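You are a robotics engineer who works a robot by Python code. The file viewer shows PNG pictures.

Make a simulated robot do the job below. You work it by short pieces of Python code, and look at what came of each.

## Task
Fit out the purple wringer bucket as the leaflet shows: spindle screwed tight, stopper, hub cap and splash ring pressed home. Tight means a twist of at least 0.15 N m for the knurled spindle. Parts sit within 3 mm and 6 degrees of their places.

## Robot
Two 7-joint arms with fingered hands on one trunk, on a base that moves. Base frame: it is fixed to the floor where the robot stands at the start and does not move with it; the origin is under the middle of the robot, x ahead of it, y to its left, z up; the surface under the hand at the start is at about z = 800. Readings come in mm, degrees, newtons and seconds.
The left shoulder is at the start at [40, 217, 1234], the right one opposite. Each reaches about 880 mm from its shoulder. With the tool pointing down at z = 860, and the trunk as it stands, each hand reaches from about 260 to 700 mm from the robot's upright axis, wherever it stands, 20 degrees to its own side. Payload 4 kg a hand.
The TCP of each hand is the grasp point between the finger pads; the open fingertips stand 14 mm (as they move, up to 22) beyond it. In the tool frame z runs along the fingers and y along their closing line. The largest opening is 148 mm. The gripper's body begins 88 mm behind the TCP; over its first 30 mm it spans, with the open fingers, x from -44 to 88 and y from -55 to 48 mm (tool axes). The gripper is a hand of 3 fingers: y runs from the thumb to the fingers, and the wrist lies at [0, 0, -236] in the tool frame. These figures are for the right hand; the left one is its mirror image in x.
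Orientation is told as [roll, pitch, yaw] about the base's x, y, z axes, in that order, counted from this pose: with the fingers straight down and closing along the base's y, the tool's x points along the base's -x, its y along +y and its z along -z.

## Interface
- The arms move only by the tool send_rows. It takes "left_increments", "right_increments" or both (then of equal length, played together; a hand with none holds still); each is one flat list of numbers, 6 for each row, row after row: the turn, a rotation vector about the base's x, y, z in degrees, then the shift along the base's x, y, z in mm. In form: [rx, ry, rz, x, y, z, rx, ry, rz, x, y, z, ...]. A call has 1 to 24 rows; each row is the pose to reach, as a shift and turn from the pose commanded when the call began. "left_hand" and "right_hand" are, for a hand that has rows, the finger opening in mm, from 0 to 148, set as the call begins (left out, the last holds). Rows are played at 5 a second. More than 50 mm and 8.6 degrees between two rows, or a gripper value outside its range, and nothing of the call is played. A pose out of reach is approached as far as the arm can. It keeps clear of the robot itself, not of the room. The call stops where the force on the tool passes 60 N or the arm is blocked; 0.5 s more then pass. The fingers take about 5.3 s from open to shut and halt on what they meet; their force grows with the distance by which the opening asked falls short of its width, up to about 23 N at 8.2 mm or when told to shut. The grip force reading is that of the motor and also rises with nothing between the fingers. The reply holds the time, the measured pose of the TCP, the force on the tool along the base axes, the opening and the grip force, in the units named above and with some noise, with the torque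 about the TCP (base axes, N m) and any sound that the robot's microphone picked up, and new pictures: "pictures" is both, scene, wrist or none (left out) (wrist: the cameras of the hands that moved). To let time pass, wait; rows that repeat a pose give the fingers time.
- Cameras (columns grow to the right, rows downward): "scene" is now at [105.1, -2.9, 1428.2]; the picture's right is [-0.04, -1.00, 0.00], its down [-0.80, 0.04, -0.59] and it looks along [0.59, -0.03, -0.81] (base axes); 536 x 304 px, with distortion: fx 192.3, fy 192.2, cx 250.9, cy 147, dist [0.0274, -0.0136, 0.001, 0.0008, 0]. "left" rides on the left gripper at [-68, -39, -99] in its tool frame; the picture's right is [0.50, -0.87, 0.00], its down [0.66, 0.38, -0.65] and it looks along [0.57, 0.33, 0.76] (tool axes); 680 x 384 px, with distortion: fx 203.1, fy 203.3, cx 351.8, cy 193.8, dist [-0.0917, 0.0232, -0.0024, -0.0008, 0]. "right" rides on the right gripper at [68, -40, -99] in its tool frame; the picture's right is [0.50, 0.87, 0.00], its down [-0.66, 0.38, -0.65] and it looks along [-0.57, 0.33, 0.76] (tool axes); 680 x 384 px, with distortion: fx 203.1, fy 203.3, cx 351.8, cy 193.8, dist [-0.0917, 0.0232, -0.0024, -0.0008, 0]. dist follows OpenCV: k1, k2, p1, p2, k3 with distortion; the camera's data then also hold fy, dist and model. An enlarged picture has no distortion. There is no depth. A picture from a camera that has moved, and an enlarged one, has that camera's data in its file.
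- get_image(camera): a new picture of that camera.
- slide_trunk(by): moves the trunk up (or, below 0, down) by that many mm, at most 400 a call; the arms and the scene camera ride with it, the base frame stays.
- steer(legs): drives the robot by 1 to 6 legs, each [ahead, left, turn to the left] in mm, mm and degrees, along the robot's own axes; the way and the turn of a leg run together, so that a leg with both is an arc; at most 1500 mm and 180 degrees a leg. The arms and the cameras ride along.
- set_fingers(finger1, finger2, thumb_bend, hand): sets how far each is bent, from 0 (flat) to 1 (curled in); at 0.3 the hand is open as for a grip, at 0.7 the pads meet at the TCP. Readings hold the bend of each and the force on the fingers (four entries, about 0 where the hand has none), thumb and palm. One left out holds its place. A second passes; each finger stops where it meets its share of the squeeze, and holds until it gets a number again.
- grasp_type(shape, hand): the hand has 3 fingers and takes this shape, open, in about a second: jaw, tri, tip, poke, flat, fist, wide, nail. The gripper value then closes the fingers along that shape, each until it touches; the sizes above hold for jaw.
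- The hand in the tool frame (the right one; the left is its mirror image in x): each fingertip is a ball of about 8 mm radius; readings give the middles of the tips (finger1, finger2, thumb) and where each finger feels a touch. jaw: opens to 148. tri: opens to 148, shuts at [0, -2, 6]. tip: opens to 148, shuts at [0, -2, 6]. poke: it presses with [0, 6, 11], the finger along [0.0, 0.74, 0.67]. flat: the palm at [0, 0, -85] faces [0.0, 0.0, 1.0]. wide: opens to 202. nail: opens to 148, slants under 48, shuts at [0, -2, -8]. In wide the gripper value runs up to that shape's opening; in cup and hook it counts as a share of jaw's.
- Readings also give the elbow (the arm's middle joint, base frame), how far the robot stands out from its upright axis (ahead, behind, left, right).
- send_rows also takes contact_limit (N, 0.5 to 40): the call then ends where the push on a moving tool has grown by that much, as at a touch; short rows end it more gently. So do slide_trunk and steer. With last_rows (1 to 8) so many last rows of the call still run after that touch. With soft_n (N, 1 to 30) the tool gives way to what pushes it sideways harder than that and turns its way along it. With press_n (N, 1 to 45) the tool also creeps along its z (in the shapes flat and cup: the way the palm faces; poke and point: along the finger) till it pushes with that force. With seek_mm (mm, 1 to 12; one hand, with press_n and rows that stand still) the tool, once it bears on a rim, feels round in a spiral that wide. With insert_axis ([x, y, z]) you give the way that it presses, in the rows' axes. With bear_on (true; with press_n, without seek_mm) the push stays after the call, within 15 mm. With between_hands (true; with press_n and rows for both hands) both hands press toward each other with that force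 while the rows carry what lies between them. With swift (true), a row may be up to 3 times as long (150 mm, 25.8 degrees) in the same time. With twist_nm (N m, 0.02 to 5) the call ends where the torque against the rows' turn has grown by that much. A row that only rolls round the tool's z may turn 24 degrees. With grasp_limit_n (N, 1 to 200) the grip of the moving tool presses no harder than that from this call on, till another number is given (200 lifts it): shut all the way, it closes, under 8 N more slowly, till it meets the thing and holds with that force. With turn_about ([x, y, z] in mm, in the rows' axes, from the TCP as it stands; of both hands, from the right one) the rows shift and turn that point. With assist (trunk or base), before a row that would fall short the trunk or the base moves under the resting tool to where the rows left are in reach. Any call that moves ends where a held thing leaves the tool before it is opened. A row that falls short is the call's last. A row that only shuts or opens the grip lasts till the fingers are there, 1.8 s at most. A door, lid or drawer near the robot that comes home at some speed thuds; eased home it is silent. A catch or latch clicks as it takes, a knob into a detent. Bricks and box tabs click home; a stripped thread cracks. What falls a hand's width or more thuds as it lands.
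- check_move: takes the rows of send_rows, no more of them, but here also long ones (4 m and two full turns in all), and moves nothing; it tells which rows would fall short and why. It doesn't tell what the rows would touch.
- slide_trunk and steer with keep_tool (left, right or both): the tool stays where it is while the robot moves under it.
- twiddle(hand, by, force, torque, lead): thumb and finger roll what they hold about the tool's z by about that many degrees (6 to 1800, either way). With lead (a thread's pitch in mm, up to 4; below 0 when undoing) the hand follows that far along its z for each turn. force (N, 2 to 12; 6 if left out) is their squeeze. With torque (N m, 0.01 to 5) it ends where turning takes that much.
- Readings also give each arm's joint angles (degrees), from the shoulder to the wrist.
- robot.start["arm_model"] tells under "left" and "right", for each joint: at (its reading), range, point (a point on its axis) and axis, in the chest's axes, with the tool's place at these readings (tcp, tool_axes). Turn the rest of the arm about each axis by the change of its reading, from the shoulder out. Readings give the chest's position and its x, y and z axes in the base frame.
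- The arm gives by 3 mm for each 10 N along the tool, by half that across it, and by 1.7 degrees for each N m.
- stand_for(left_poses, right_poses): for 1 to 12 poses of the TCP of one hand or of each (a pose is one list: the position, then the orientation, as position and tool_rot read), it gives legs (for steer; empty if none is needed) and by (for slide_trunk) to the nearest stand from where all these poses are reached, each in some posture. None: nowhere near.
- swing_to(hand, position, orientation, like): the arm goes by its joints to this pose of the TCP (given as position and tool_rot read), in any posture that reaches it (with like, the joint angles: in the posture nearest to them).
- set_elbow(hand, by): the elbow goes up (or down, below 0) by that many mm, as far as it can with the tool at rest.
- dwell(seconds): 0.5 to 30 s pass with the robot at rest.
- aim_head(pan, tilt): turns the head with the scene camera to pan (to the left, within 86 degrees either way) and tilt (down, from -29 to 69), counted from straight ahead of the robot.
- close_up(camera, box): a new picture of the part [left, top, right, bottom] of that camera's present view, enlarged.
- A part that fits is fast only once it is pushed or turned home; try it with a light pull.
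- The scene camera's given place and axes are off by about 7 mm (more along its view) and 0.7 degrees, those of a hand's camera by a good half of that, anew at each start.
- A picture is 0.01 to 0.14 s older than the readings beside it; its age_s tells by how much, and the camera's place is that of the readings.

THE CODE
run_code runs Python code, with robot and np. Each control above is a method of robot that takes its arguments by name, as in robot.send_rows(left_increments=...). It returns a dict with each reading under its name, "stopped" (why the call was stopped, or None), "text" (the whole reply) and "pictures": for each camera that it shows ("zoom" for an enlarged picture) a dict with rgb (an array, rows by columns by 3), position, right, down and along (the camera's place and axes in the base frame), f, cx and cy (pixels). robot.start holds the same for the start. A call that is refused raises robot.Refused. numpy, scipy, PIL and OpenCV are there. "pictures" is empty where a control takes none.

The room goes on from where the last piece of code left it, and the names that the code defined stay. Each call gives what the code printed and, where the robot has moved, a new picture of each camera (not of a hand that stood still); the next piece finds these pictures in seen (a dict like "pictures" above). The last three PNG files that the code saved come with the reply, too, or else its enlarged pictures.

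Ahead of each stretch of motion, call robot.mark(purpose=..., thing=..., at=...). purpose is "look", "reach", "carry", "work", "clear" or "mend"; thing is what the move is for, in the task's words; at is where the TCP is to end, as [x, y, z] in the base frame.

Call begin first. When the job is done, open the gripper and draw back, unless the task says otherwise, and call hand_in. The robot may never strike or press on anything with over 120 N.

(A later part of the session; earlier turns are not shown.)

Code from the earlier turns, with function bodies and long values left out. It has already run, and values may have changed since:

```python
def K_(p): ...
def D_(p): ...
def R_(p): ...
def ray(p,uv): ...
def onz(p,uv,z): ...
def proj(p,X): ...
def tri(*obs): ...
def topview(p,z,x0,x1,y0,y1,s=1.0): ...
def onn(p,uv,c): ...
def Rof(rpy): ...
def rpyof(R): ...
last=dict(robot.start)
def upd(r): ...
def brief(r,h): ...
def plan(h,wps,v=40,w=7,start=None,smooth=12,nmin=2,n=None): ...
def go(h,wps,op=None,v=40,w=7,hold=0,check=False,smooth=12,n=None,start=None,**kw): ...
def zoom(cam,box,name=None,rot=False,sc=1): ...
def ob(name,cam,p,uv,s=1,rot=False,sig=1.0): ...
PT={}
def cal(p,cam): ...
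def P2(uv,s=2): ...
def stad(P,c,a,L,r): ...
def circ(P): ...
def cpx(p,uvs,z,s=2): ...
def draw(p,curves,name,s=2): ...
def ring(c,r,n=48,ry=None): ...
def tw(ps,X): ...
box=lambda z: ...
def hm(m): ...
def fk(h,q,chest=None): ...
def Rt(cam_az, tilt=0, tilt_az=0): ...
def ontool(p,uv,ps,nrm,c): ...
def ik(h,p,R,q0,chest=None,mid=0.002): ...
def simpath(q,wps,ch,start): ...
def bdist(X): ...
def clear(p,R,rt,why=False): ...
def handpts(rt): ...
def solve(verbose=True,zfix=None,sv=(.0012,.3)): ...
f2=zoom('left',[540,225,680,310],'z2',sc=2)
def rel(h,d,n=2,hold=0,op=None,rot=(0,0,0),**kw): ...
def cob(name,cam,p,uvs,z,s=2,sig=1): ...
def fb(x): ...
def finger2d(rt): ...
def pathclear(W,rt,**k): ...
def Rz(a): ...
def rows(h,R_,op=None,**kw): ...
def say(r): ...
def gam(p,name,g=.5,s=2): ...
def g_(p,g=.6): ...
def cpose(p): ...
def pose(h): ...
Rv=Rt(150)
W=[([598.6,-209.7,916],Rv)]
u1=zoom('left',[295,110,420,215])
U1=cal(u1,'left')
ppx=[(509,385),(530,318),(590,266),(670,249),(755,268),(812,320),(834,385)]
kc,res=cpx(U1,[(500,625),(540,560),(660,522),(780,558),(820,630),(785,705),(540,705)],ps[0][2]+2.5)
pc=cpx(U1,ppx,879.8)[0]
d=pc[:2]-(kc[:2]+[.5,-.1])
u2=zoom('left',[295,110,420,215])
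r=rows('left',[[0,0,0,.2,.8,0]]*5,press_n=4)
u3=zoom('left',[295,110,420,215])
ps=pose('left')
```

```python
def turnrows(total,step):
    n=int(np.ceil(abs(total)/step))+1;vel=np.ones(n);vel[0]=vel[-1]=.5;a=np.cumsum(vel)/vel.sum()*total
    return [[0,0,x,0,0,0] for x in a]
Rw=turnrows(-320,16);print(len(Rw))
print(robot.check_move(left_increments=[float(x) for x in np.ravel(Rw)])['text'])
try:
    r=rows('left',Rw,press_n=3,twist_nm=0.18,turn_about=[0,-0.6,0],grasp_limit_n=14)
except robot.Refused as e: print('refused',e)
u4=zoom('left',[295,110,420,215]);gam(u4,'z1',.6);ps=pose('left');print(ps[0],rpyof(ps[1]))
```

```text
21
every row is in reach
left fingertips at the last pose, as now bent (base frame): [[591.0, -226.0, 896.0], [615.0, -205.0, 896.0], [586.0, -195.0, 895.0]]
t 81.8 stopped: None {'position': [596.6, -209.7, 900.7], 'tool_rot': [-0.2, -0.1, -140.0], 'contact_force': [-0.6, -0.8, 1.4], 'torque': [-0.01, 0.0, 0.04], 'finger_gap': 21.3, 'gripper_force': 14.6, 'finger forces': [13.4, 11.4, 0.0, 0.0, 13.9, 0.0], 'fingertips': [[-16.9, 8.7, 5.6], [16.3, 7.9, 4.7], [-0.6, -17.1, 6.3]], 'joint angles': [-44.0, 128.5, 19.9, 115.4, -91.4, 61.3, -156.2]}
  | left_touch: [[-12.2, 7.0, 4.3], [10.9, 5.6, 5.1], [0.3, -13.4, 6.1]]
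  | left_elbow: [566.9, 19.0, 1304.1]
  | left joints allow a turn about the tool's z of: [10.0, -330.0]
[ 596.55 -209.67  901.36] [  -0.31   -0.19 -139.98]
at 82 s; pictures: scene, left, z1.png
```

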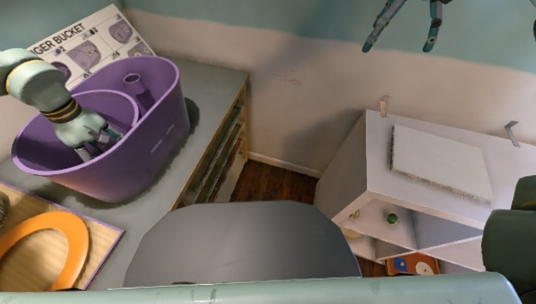

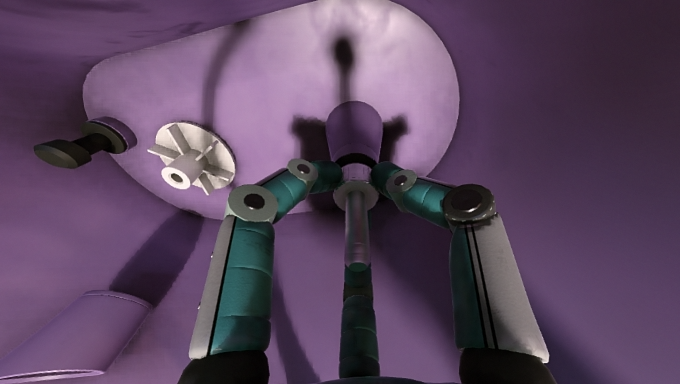

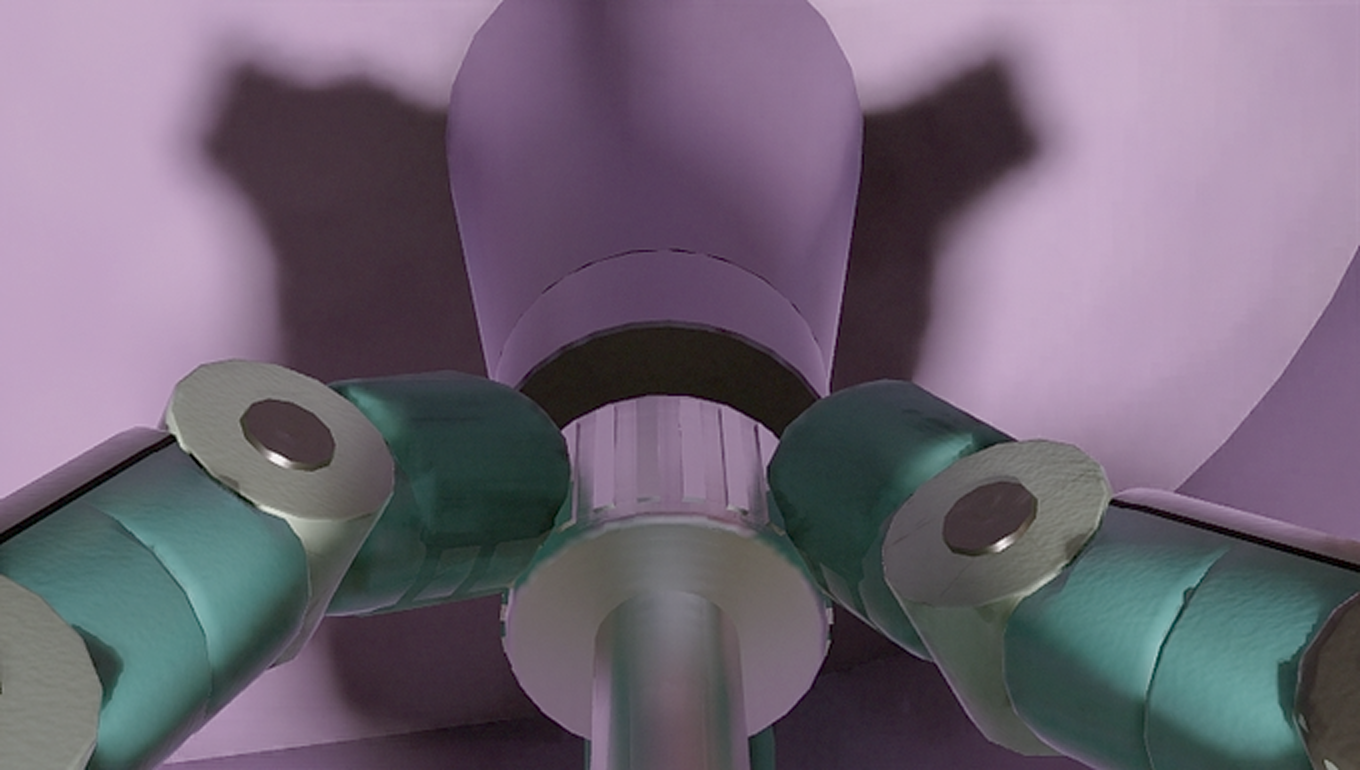

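```python
r=rows('left',[[0,0,0,0,0,z] for z in (1.5,2.8,2.8,2.8)])
u5=zoom('left',[295,110,420,215]);gam(u5,'z1',.6);ps=pose('left');print(ps[0],rpyof(ps[1]))
```

```text
t 83.3 stopped: None {'position': [596.8, -209.8, 901.1], 'tool_rot': [-0.3, -0.1, -139.9], 'contact_force': [-1.7, -1.0, -5.8], 'torque': [0.03, 0.01, 0.0], 'finger_gap': 21.4, 'gripper_force': 13.9, 'finger forces': [13.3, 10.7, 0.0, 0.0, 13.7, 0.0], 'fingertips': [[-16.9, 8.7, 5.6], [16.3, 7.9, 4.7], [-0.6, -17.1, 6.3]], 'joint angles': [-43.9, 128.5, 19.8, 115.5, -91.4, 61.4, -156.1]}
  | left_mean force: [-1.26, -0.91, -4.5]
  | left_touch: [[-12.4, 7.1, 4.8], [12.1, 5.3, 5.2], [0.0, -13.2, 6.0]]
  | left_elbow: [565.5, 20.6, 1301.3]
  | left joints allow a turn about the tool's z of: [10.0, -330.0]
[ 596.72 -209.73  901.86] [  -0.35   -0.17 -139.93]
at 83 s; pictures: scene, z1.png
```

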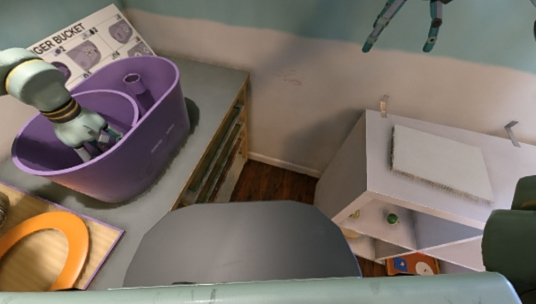

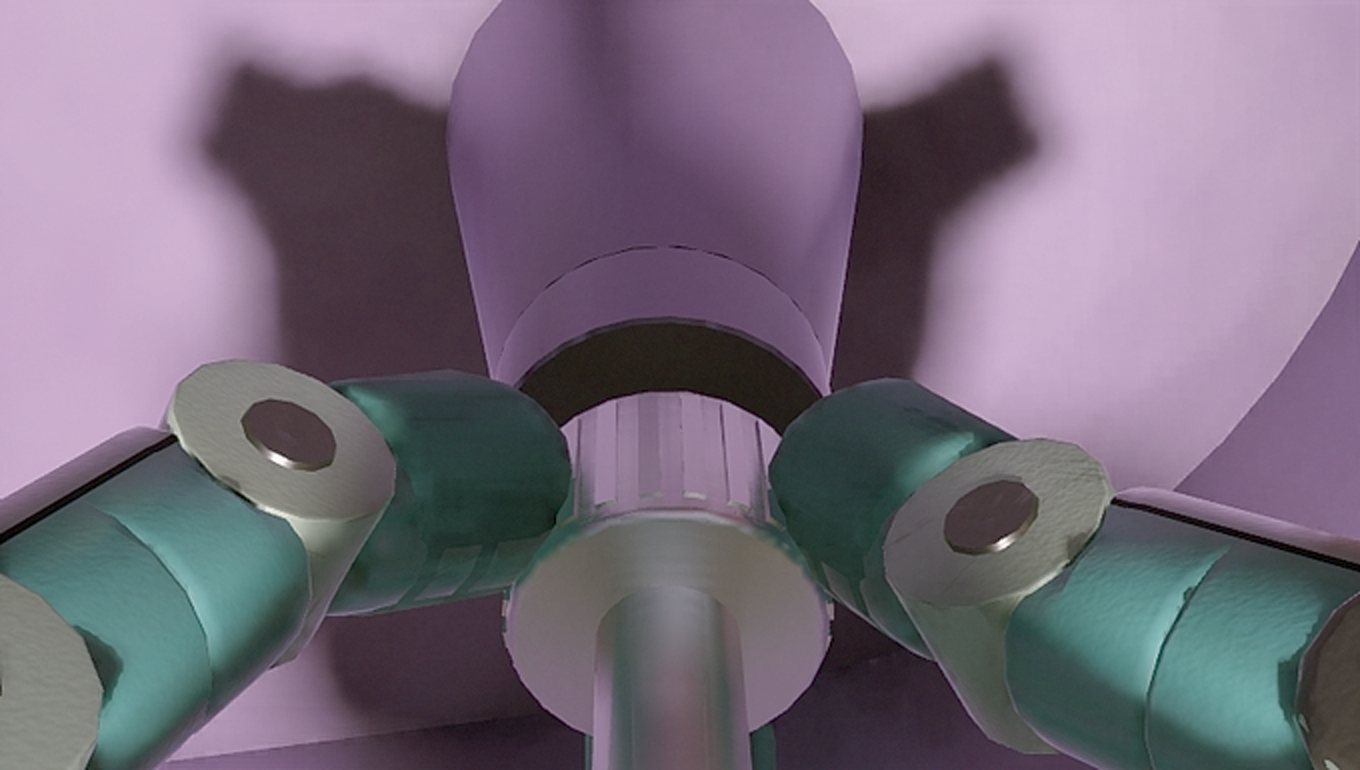

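```python
def back(shift=(0,0,0),total=320):
    Rw=[[0,0,0,*shift]]*2+[[0,0,r_[2],*shift] for r_ in turnrows(total,23)]
    return rows('left',Rw,op=34)
def regrip(g=14):
    d=np.array([597.2,-209.8])-pose('left')[0][:2];d=d*.7 if np.linalg.norm(d)>.9 else d*0
    return rows('left',[[0,0,0,*d,0]]*2,op=0,grasp_limit_n=g)
def look_sp(n='z1'):
    u=zoom('left',[295,110,420,215]);gam(u,n,.6);ps=pose('left');print('POSE',ps[0],rpyof(ps[1]));return u
r=back((0,0,-2.2));print(pose('left')[0])
r=regrip();print(pose('left')[0])
```

```text
t 87.4 stopped: None {'position': [596.9, -207.2, 900.1], 'tool_rot': [-0.1, -0.1, -179.6], 'contact_force': [-0.3, 0.6, -1.3], 'torque': [0.0, -0.02, 0.03], 'finger_gap': 33.8, 'gripper_force': 0.1, 'finger forces': [0.1, 0.1, 0.0, 0.0, 0.0, 0.0], 'fingertips': [[-22.1, 12.2, 6.1], [21.9, 11.6, 6.2], [-0.4, -26.1, 6.0]], 'joint angles': [-47.0, 124.1, 26.5, 115.7, -97.2, 68.0, 164.0]}
  | left_elbow: [570.8, 35.2, 1281.8]
  | left joints allow a turn about the tool's z of: [330.0, -10.0]
[ 596.55 -208.4   899.76]
t 88.5 stopped: None {'position': [596.0, -208.5, 900.9], 'tool_rot': [-0.1, -0.1, -179.7], 'contact_force': [-0.7, 1.5, 0.8], 'torque': [0.0, -0.02, 0.01], 'finger_gap': 21.4, 'gripper_force': 9.6, 'finger forces': [9.1, 8.1, 0.0, 0.0, 9.3, 0.0], 'fingertips': [[-17.2, 8.2, 5.8], [17.2, 9.6, 6.4], [0.0, -17.9, 6.6]], 'joint angles': [-47.1, 124.2, 26.5, 115.5, -97.0, 68.0, 163.7]}
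  | left_touch: [[-11.9, 7.2, 6.6], [12.0, 7.2, 6.0], [-2.1, -11.8, 6.3]]
  | left_elbow: [570.8, 35.4, 1280.7]
  | left joints allow a turn about the tool's z of: [330.0, -10.0]
[ 597.39 -207.97  901.25]
at 88 s; pictures: scene, left
```

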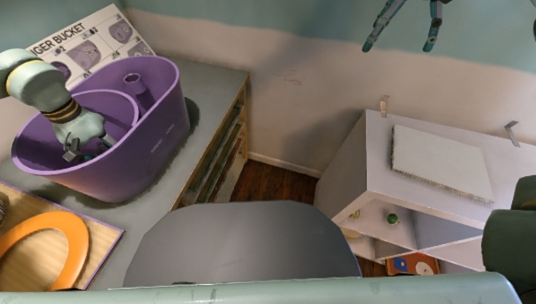

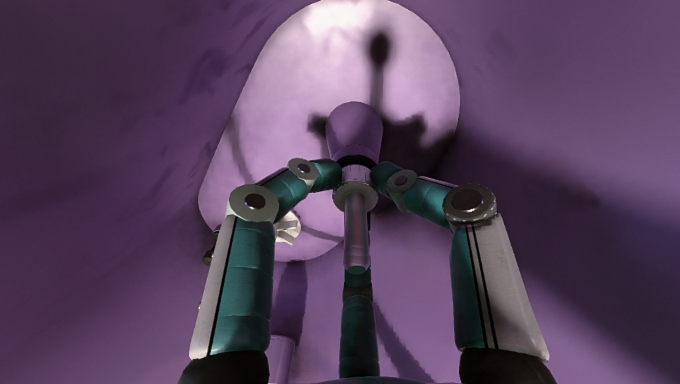

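```python
def stroke(total=-320,step=16,tw_=0.18):
    return rows('left',turnrows(total,step),press_n=3,twist_nm=tw_)
u6=look_sp('z1')
r=stroke();u7=look_sp('z2')
```

```text
POSE [ 597.39 -207.97  901.25] [  -0.05   -0.18 -179.71]
t 93.3 stopped: None {'position': [596.1, -209.0, 897.8], 'tool_rot': [-0.3, 0.0, -139.9], 'contact_force': [-0.8, 2.1, 3.9], 'torque': [0.02, 0.01, 0.06], 'finger_gap': 21.9, 'gripper_force': 14.1, 'finger forces': [14.1, 13.6, 0.0, 0.0, 13.5, 0.0], 'fingertips': [[-17.2, 8.2, 5.8], [15.8, 8.9, 4.9], [0.0, -16.6, 6.3]], 'joint angles': [-43.8, 130.2, 17.8, 115.3, -89.5, 58.5, -155.7]}
  | left_touch: [[-11.9, 7.2, 5.3], [12.2, 7.8, 4.8], [-1.1, -12.2, 5.6]]
  | left_elbow: [562.5, 12.5, 1308.8]
  | left joints allow a turn about the tool's z of: [10.0, -330.0]
POSE [ 595.89 -208.05  899.34] [  -0.38   -0.08 -139.91]
at 93 s; pictures: scene, left, z1.png, z2.png
```

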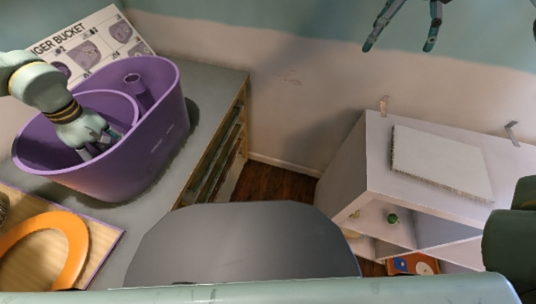

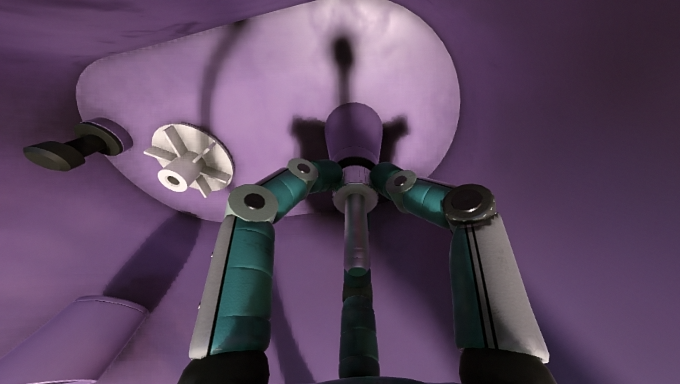

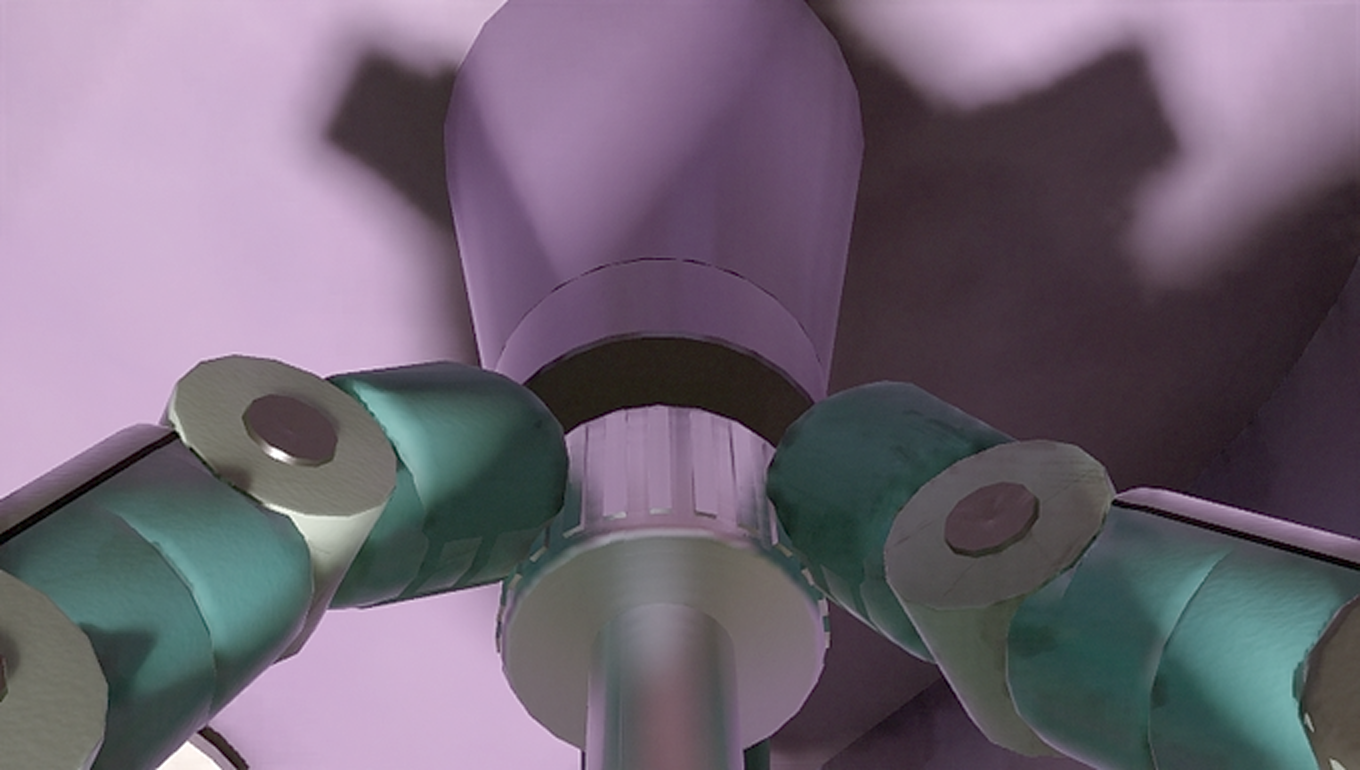

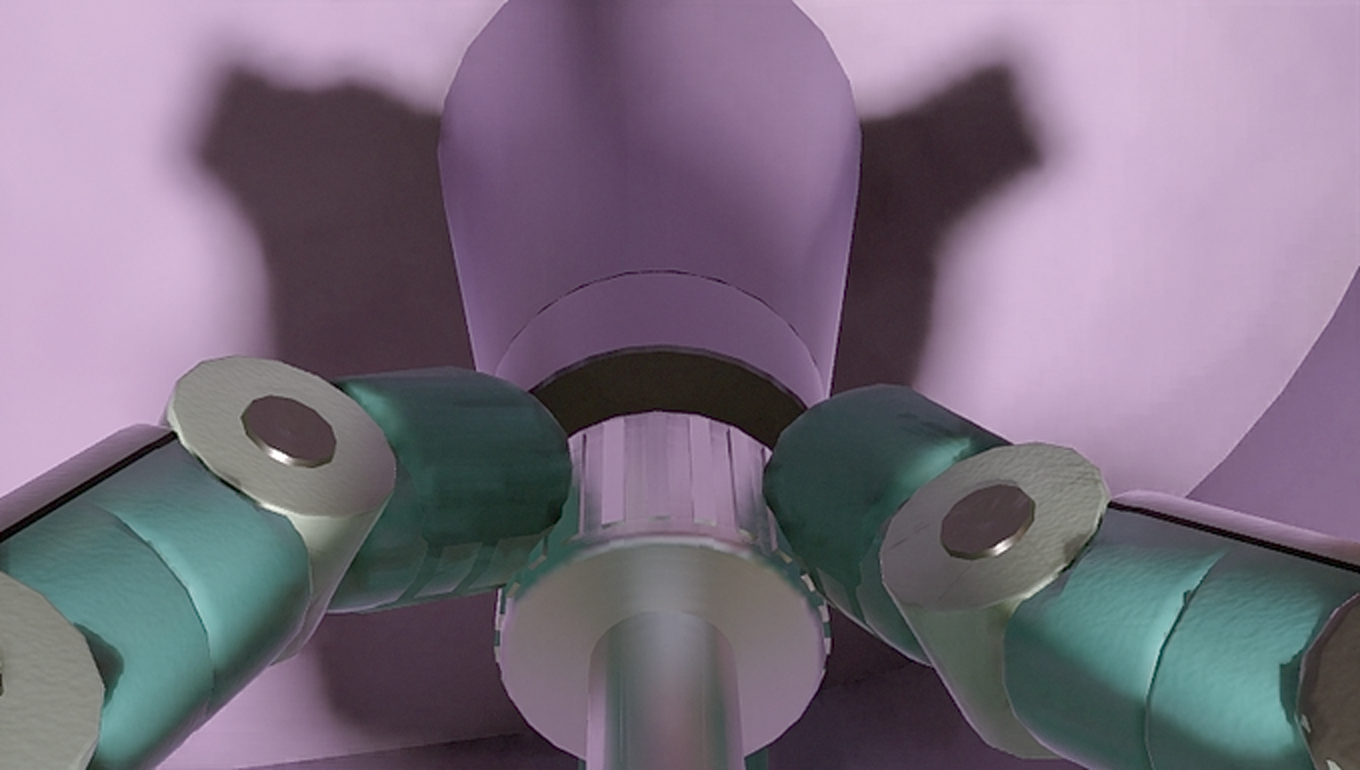

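```python
def cycle(up=1.2,step=16):
    f=np.array(last['left_contact_force']);r=back((f[0]*.3,f[1]*.3,up))
    if r['stopped']:return r
    r=rows('left',[[0]*6]*2,op=0,grasp_limit_n=14)
    return stroke(step=step)
r=cycle(3.0);u8=look_sp('z1')
if not r['stopped'] and 'heard' not in r['text'] and abs(r['left_torque'][2])<.11:
    r=cycle(1.5);u9=look_sp('z2')
```

```text
t 97.4 stopped: None {'position': [596.1, -209.4, 900.4], 'tool_rot': [-0.1, -0.1, -179.9], 'contact_force': [-0.3, 0.3, 0.1], 'torque': [0.01, -0.04, -0.01], 'finger_gap': 33.9, 'gripper_force': 0.1, 'finger forces': [0.1, 0.1, 0.0, 0.0, 0.0, 0.0], 'fingertips': [[-21.8, 11.7, 5.2], [21.4, 13.2, 6.6], [0.2, -25.2, 6.4]], 'joint angles': [-42.4, 132.7, 14.2, 115.6, -86.5, 54.5, 164.4]}
  | left_elbow: [560.4, 0.3, 1320.8]
  | left joints allow a turn about the tool's z of: [330.0, -10.0]
t 98.6 stopped: None {'position': [596.9, -209.6, 898.9], 'tool_rot': [-0.1, -0.1, -180.0], 'contact_force': [0.4, -0.9, 0.3], 'torque': [-0.03, -0.05, 0.04], 'finger_gap': 24.2, 'gripper_force': 9.5, 'finger forces': [7.7, 9.0, 0.0, 0.0, 7.8, 0.0], 'fingertips': [[-16.9, 9.3, 5.0], [16.7, 9.3, 5.6], [-0.3, -18.2, 4.7]], 'joint angles': [-42.4, 132.6, 14.2, 115.6, -86.6, 54.4, 164.4]}
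  | left_mean force: [0.03, 0.1, 0.24]
  | left_touch: [[-12.3, 6.5, 4.5], [11.2, 7.1, 5.9], [-0.1, -11.5, 4.7]]
  | left_elbow: [560.4, 0.3, 1320.8]
  | left joints allow a turn about the tool's z of: [330.0, -10.0]
t 103.5 stopped: None {'position': [596.0, -208.8, 896.5], 'tool_rot': [-0.3, 0.1, -140.0], 'contact_force': [0.1, 0.2, 3.2], 'torque': [0.01, 0.01, 0.04], 'finger_gap': 23.7, 'gripper_force': 14.0, 'finger forces': [12.5, 13.7, 0.0, 0.1, 12.5, 0.1], 'fingertips': [[-16.7, 9.7, 5.3], [16.2, 8.6, 5.2], [0.0, -17.4, 4.9]], 'joint angles': [-43.6, 131.3, 16.2, 115.5, -88.6, 56.5, -155.3]}
  | left_touch: [[-11.0, 6.6, 5.0], [11.7, 6.7, 5.1], [-0.6, -11.1, 4.5]]
  | left_elbow: [564.7, 5.0, 1313.9]
  | left joints allow a turn about the tool's z of: [10.0, -330.0]
POSE [ 594.3  -209.03  897.43] [  -0.25    0.08 -140.05]
t 107.4 stopped: None {'position': [597.7, -208.9, 897.0], 'tool_rot': [-0.1, 0.0, -179.9], 'contact_force': [0.7, 0.2, 0.3], 'torque': [0.03, -0.03, -0.01], 'finger_gap': 34.2, 'gripper_force': 0.1, 'finger forces': [0.1, 0.0, 0.0, 0.0, 0.0, 0.0], 'fingertips': [[-21.8, 12.6, 5.3], [22.3, 13.7, 5.9], [0.1, -25.7, 5.7]], 'joint angles': [-41.3, 136.3, 9.9, 115.5, -81.4, 49.0, 163.7]}
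  | left_elbow: [553.3, -13.9, 1333.3]
  | left joints allow a turn about the tool's z of: [330.0, -10.0]
t 108.8 stopped: None {'position': [598.4, -208.8, 896.8], 'tool_rot': [-0.1, 0.0, -179.9], 'contact_force': [0.2, -1.1, 0.7], 'torque': [-0.01, -0.04, 0.02], 'finger_gap': 24.0, 'gripper_force': 10.1, 'finger forces': [9.8, 9.2, 0.1, 0.1, 8.0, 0.0], 'fingertips': [[-16.9, 10.0, 6.4], [15.1, 9.3, 6.0], [0.2, -17.9, 4.5]], 'joint angles': [-41.4, 136.3, 9.9, 115.5, -81.4, 48.9, 163.7]}
  | left_mean force: [-0.18, -0.49, 0.21]
  | left_touch: [[-12.8, 6.8, 6.2], [11.1, 6.8, 5.6], [0.1, -12.7, 4.8]]
  | left_elbow: [553.3, -13.9, 1333.3]
  | left joints allow a turn about the tool's z of: [330.0, -10.0]
t 113.7 stopped: None {'position': [596.5, -209.0, 894.5], 'tool_rot': [-0.4, 0.0, -139.9], 'contact_force': [-2.0, -0.8, 2.2], 'torque': [-0.04, 0.04, 0.02], 'finger_gap': 24.1, 'gripper_force': 13.7, 'finger forces': [14.2, 11.7, 0.0, 0.0, 12.3, 0.0], 'fingertips': [[-17.2, 8.6, 6.1], [16.1, 9.4, 5.2], [0.2, -17.9, 4.5]], 'joint angles': [-43.6, 131.2, 16.1, 115.2, -88.2, 56.3, -155.6]}
  | left_touch: [[-12.9, 8.0, 5.6], [11.2, 7.1, 5.2], [0.7, -13.0, 5.1]]
  | left_elbow: [563.6, 10.6, 1311.3]
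  | left joints allow a turn about the tool's z of: [10.0, -330.0]
POSE [ 597.64 -209.57  894.08] [  -0.28   -0.11 -139.8 ]
at 114 s; pictures: scene, left, z1.png, z2.png
```

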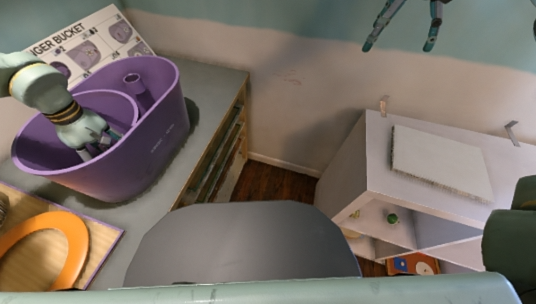

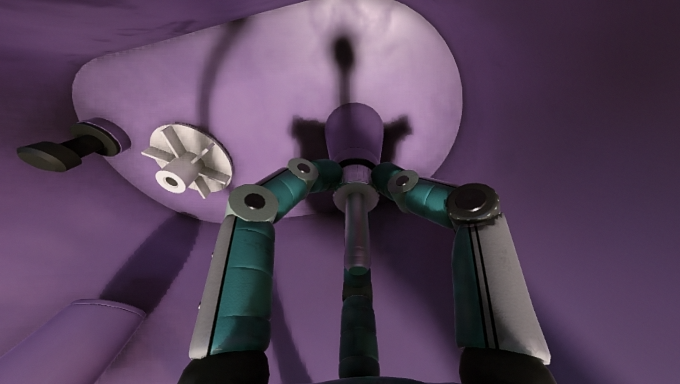

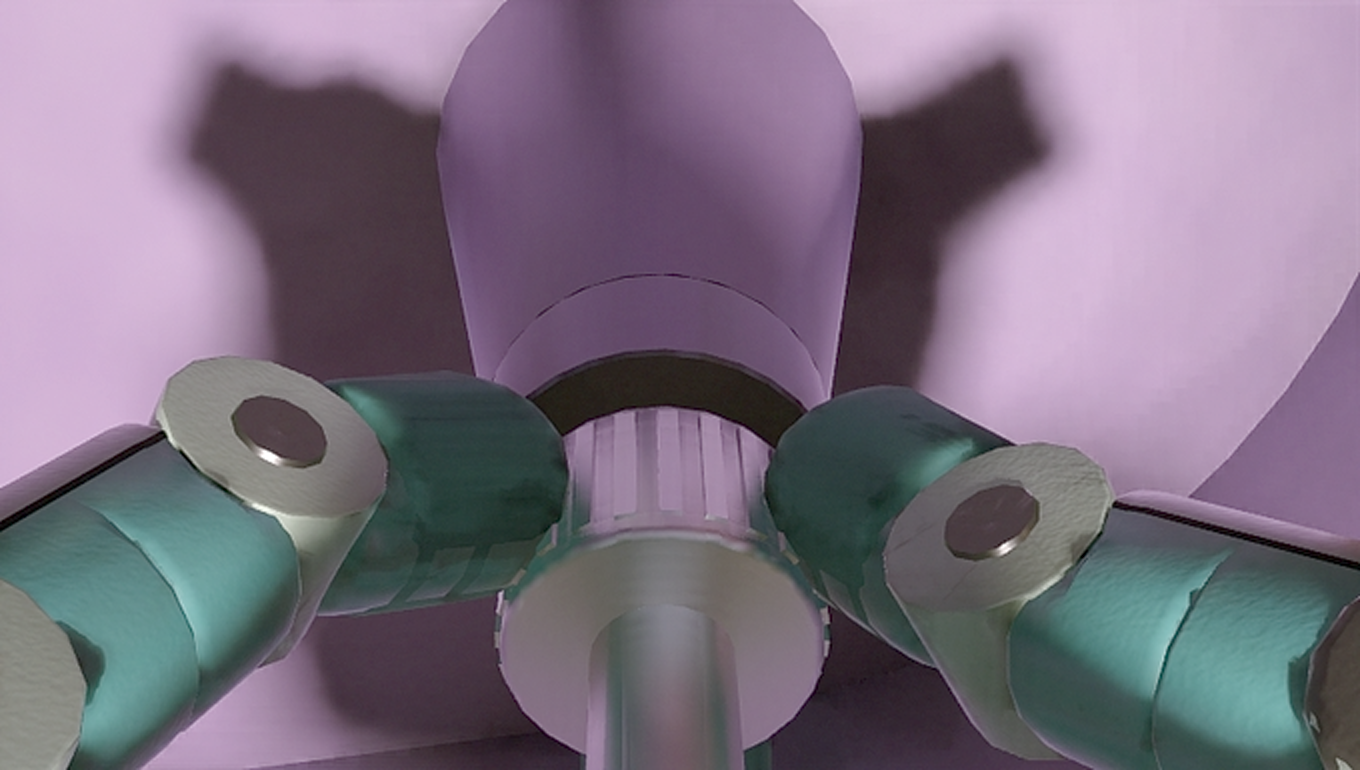

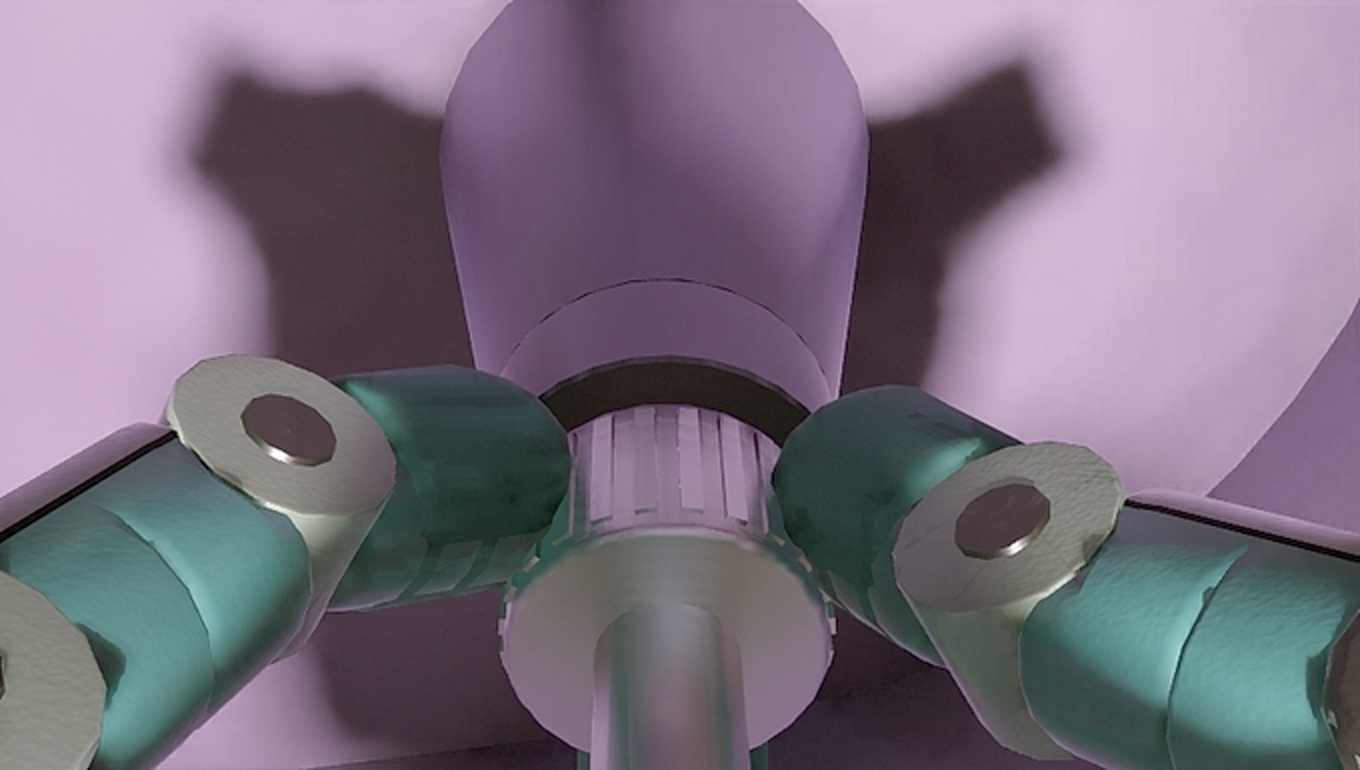

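```python
def cycle(up=1.2,step=14,g=10,tw_=.11):
    f=np.array(last['left_contact_force']);r=back((f[0]*.25,f[1]*.25,up))
    if r['stopped']:return r
    r=rows('left',[[0]*6]*2,op=0,grasp_limit_n=g)
    return stroke(step=step,tw_=tw_)
r=cycle(5.0);u8=look_sp('z1')
```

```text
t 117.7 stopped: None {'position': [596.7, -208.5, 898.3], 'tool_rot': [0.0, 0.2, -179.7], 'contact_force': [0.4, 0.5, -0.2], 'torque': [-0.02, 0.02, -0.02], 'finger_gap': 33.8, 'gripper_force': 0.1, 'finger forces': [0.1, 0.0, 0.0, 0.0, 0.1, 0.0], 'fingertips': [[-20.5, 13.4, 5.6], [22.2, 12.1, 6.6], [-0.4, -23.7, 5.6]], 'joint angles': [-41.5, 135.3, 10.9, 115.6, -83.0, 50.2, 164.4]}
  | left_elbow: [555.1, -5.8, 1333.5]
  | left joints allow a turn about the tool's z of: [330.0, -10.0]
t 119.0 stopped: None {'position': [596.5, -208.7, 898.0], 'tool_rot': [0.0, 0.2, -179.8], 'contact_force': [0.8, 0.5, -0.7], 'torque': [0.03, -0.05, -0.02], 'finger_gap': 23.4, 'gripper_force': 7.9, 'finger forces': [6.3, 6.6, 0.0, 0.0, 5.5, 0.0], 'fingertips': [[-18.4, 10.0, 4.5], [16.3, 9.5, 6.2], [0.2, -18.8, 5.6]], 'joint angles': [-41.6, 135.4, 10.9, 115.6, -83.1, 50.2, 164.4]}
  | left_mean force: [0.24, -0.22, 0.41]
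  | left_touch: [[-13.2, 7.6, 6.7], [10.8, 6.6, 6.2], [-1.0, -11.6, 6.6]]
  | left_elbow: [554.6, -7.4, 1332.5]
  | left joints allow a turn about the tool's z of: [330.0, -10.0]
t 122.4 stopped: stopped in row 14 (left hand): the torque grew by the amount asked; the commanded pose is now the measured one {'position': [595.7, -210.9, 897.0], 'tool_rot': [-0.2, 0.3, 13.2], 'contact_force': [-3.0, -1.8, 0.0], 'torque': [0.0, -0.02, 0.13], 'finger_gap': 22.9, 'gripper_force': 10.0, 'finger forces': [10.4, 9.2, 0.0, 0.0, 8.8, 0.0], 'fingertips': [[-16.2, 12.4, 5.6], [16.2, 7.9, 5.1], [0.2, -18.8, 5.6]], 'joint angles': [-43.0, 132.2, 14.8, 115.4, -86.7, 54.3, -2.4]}
  | left_touch: [[-12.7, 7.6, 4.8], [10.6, 5.8, 5.1], [0.1, -13.0, 5.8]]
  | left_elbow: [563.3, 0.1, 1319.7]
  | left joints allow a turn about the tool's z of: [170.0, -180.0]
  | stopped in row 14 (left hand): the torque grew by the amount asked; the commanded pose is now the measured one
POSE [ 596.08 -209.95  896.85] [-0.28  0.29 13.12]
at 122 s; pictures: scene, left, z1.png
```

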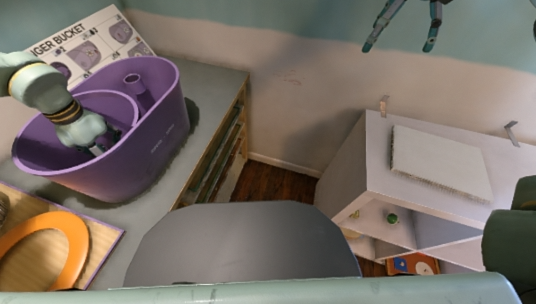

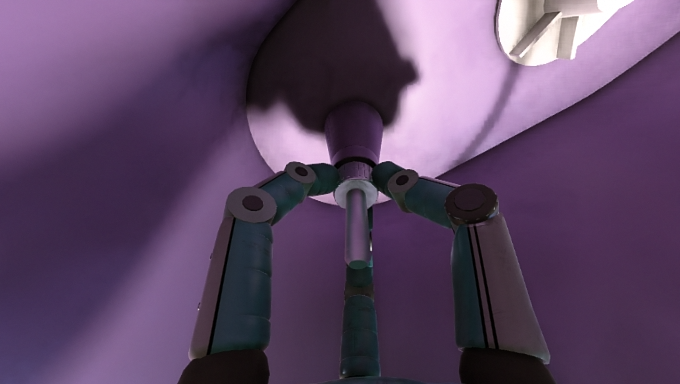

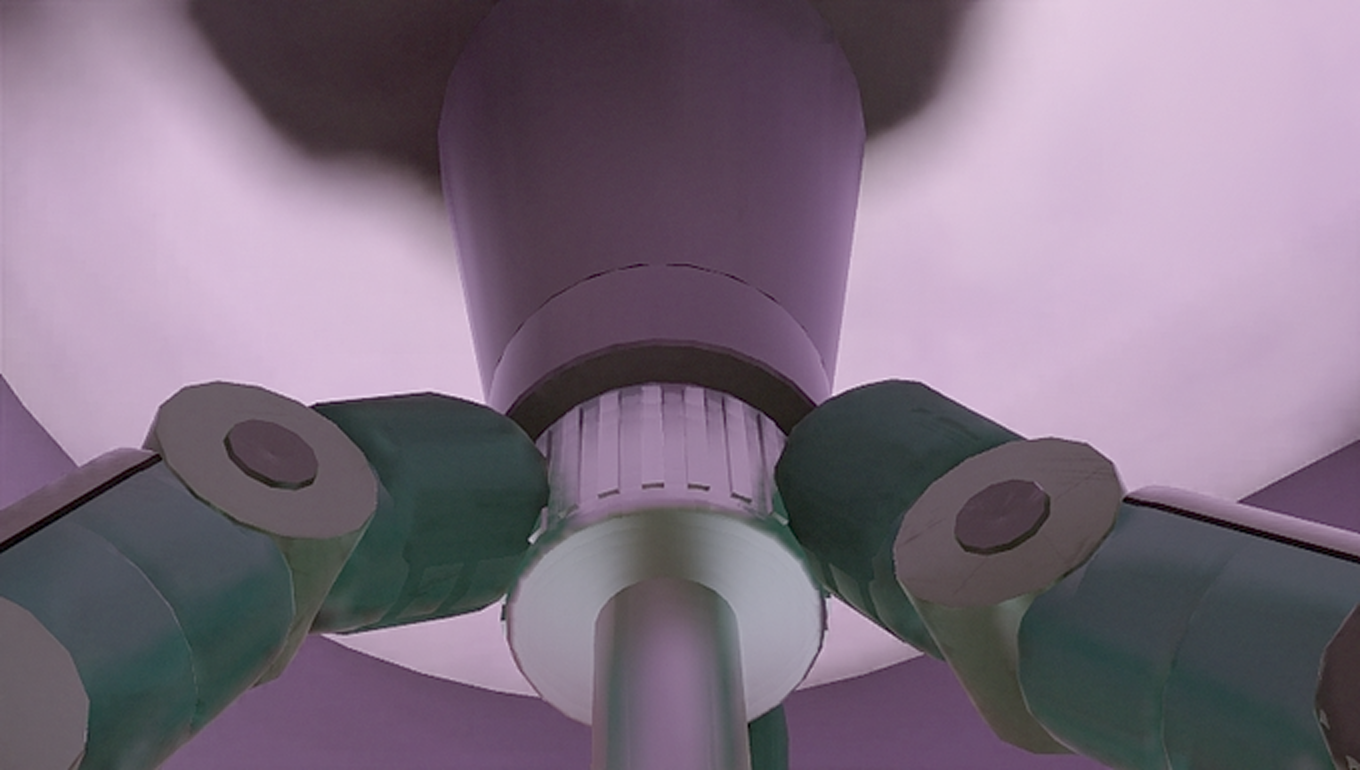

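```python
r=rows('left',[[0,0,-2*i,-.6,-.4,0] for i in range(0,20)],twist_nm=0.12,grasp_limit_n=18)
u9=look_sp('z1')
```

```text
t 125.5 stopped: stopped in row 10 (left hand): the torque grew by the amount asked; the commanded pose is now the measured one {'position': [596.0, -209.7, 896.6], 'tool_rot': [-0.3, 0.4, 1.2], 'contact_force': [0.7, 2.1, 0.0], 'torque': [0.05, -0.03, 0.23], 'finger_gap': 23.1, 'gripper_force': 17.6, 'finger forces': [16.1, 16.1, 0.0, 0.0, 19.3, 0.1], 'fingertips': [[-15.3, 9.5, 4.5], [14.7, 9.2, 4.4], [0.2, -18.3, 5.2]], 'joint angles': [-43.0, 132.1, 14.9, 115.3, -86.6, 54.6, -14.7]}
  | left_touch: [[-12.0, 5.6, 5.4], [11.1, 7.4, 4.7], [-0.5, -13.7, 4.7]]
  | left_elbow: [563.8, 3.9, 1314.3]
  | left joints allow a turn about the tool's z of: [150.0, -190.0]
  | stopped in row 10 (left hand): the torque grew by the amount asked; the commanded pose is now the measured one
POSE [ 598.46 -209.44  896.54] [-0.23  0.25  1.2 ]
at 125 s; pictures: scene, left, z1.png
```

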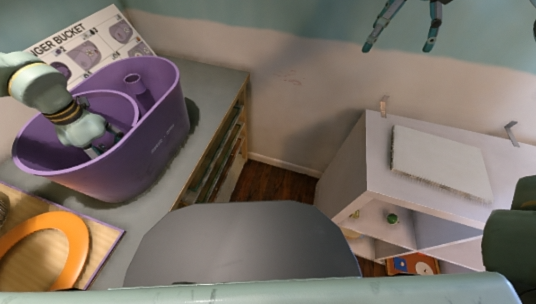

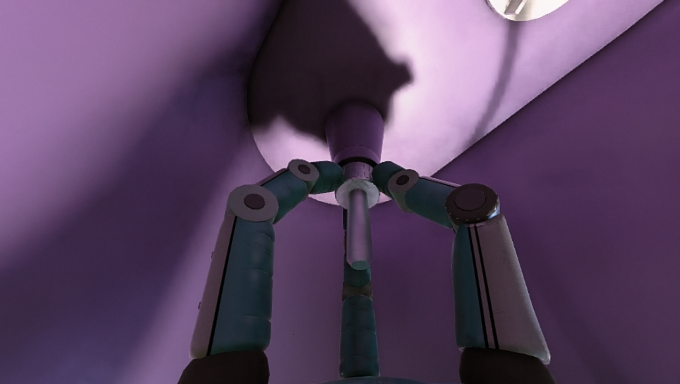

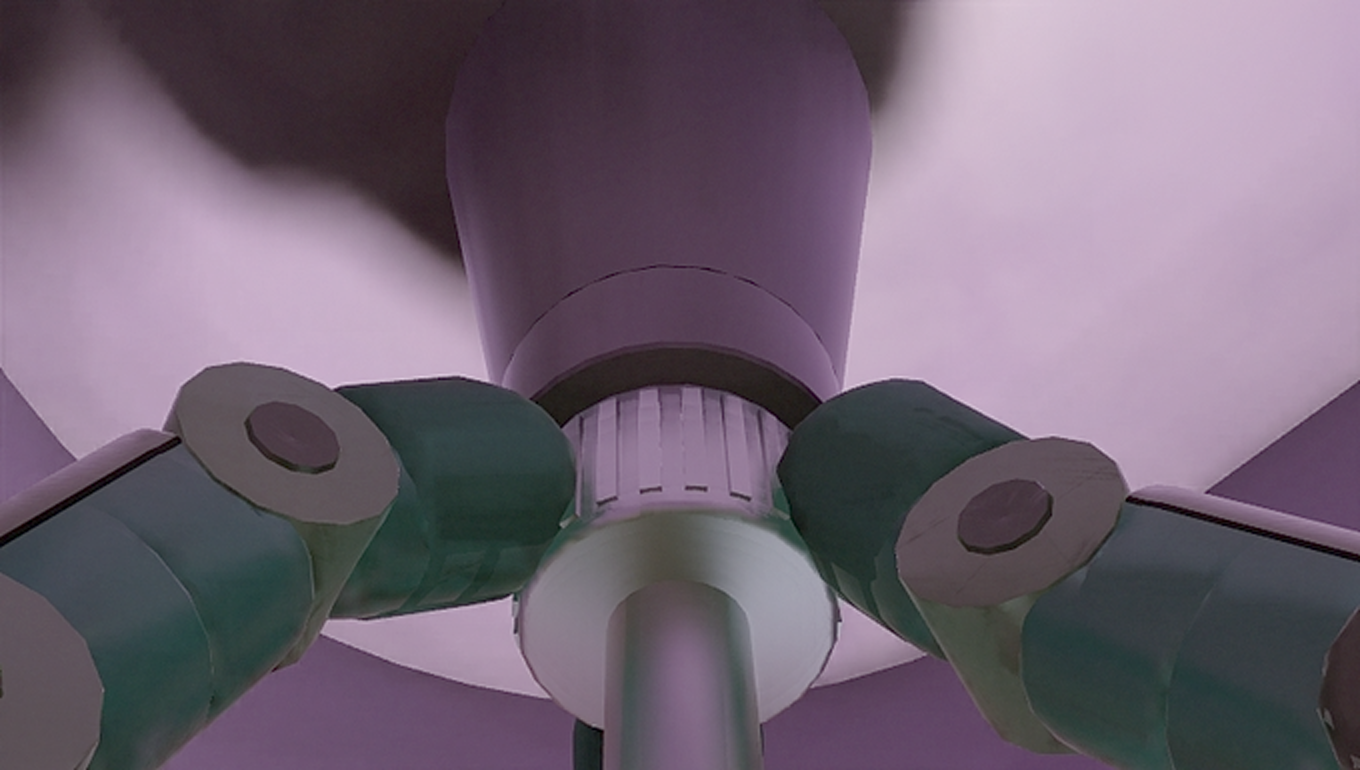

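```python
ps=pose('left');Rb=Rt(-84,1.5,216)
W=[([597,-209.7,960],Rt(-29)),([597,-205,1045],Rt(-40))]
Rw=np.vstack([[[0,0,1,0,0,0]]*2,plan('left',W,v=30,smooth=8,start=(np.array([596.8,-209.7,896.6]),ps[1]))])
robot.mark(purpose='clear',thing='spindle',at=[597,-205,1045])
r=rows('left',Rw,op=48)
v1=zoom('left',[298,75,411,139]);gam(v1,'z1',.7)
F2=cal(f2,'left');solve(['bearing','cap','bottle','bhub']);b=PT['bearing'];c=PT['cap']
draw(cal(f2,'left'),[ring(b,17),ring(b-[0,0,10],17),ring(b,6.5),ring(c,13.8),ring(c-[0,0,17],13.8)],'z2')
go('left',[([560,-30,1045],Rt(-55)),([455,190,985],Rb),([441.3,218.1,880],Rb),([441.3,218.1,820],Rb)],check=True)
```

```text
t 127.8 stopped: None {'position': [595.9, -206.9, 1044.7], 'tool_rot': [-0.2, -0.1, -10.6], 'contact_force': [0.4, 0.8, -0.1], 'torque': [0.01, 0.02, 0.01], 'finger_gap': 48.2, 'gripper_force': 0.0, 'finger forces': [0.0, 0.1, 0.1, 0.0, 0.0, 0.1], 'fingertips': [[-27.9, 15.7, 5.8], [27.8, 15.8, 6.2], [-0.1, -31.7, 5.9]], 'joint angles': [-22.6, 134.2, 15.2, 111.5, -76.0, 76.5, -44.9]}
  | left_elbow: [511.4, 46.9, 1381.5]
  | left joints allow a turn about the tool's z of: [120.0, -220.0]
scene [-0.62  0.04 -0.34] [2.7  2.53 3.4 ] +- [0.18 0.14 0.12] [1.96 2.29 1.44]
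left [ 0.04 -0.25  0.23] [-2.47 -6.07  4.78] +- [0.09 0.08 0.08] [0.37 0.55 0.52]
right [-0.37 -0.36 -0.47] [-1.08  4.75  5.58] +- [0.15 0.09 0.08] [0.77 1.06 0.88]
bearing [444.3 220.  815.6] +- [0.8 0.5 0.9] [0.6 0.7 1.  0.1]
bhub [753.1 129.7 829. ] +- [1.  0.7 1.4] [0.5 1.5 1.1 0.6]
bottle [495.  256.6 916.2] +- [0.7 0.7 1.4] [0.5 0.4 2.5]
cap [355.4 209.3 822.8] +- [0.8 0.6 0.9] [0.2 0.4 0.3 0.3]
left hand would fall short: row 14, 15, 16, 17 (row 14: joint 2, 7 at its end (1 is at the shoulder); short by 38.0 mm and 0.0 degrees; another posture of the arm reaches the last pose; with assist the robot looks for a place from which the rows are in reach)
left fingertips at the last pose, as now bent (base frame): [[470.0, 205.0, 813.0], [437.0, 250.0, 813.0], [415.0, 199.0, 812.0]]
at 128 s; pictures: scene, left, z1.png, z2.png
```

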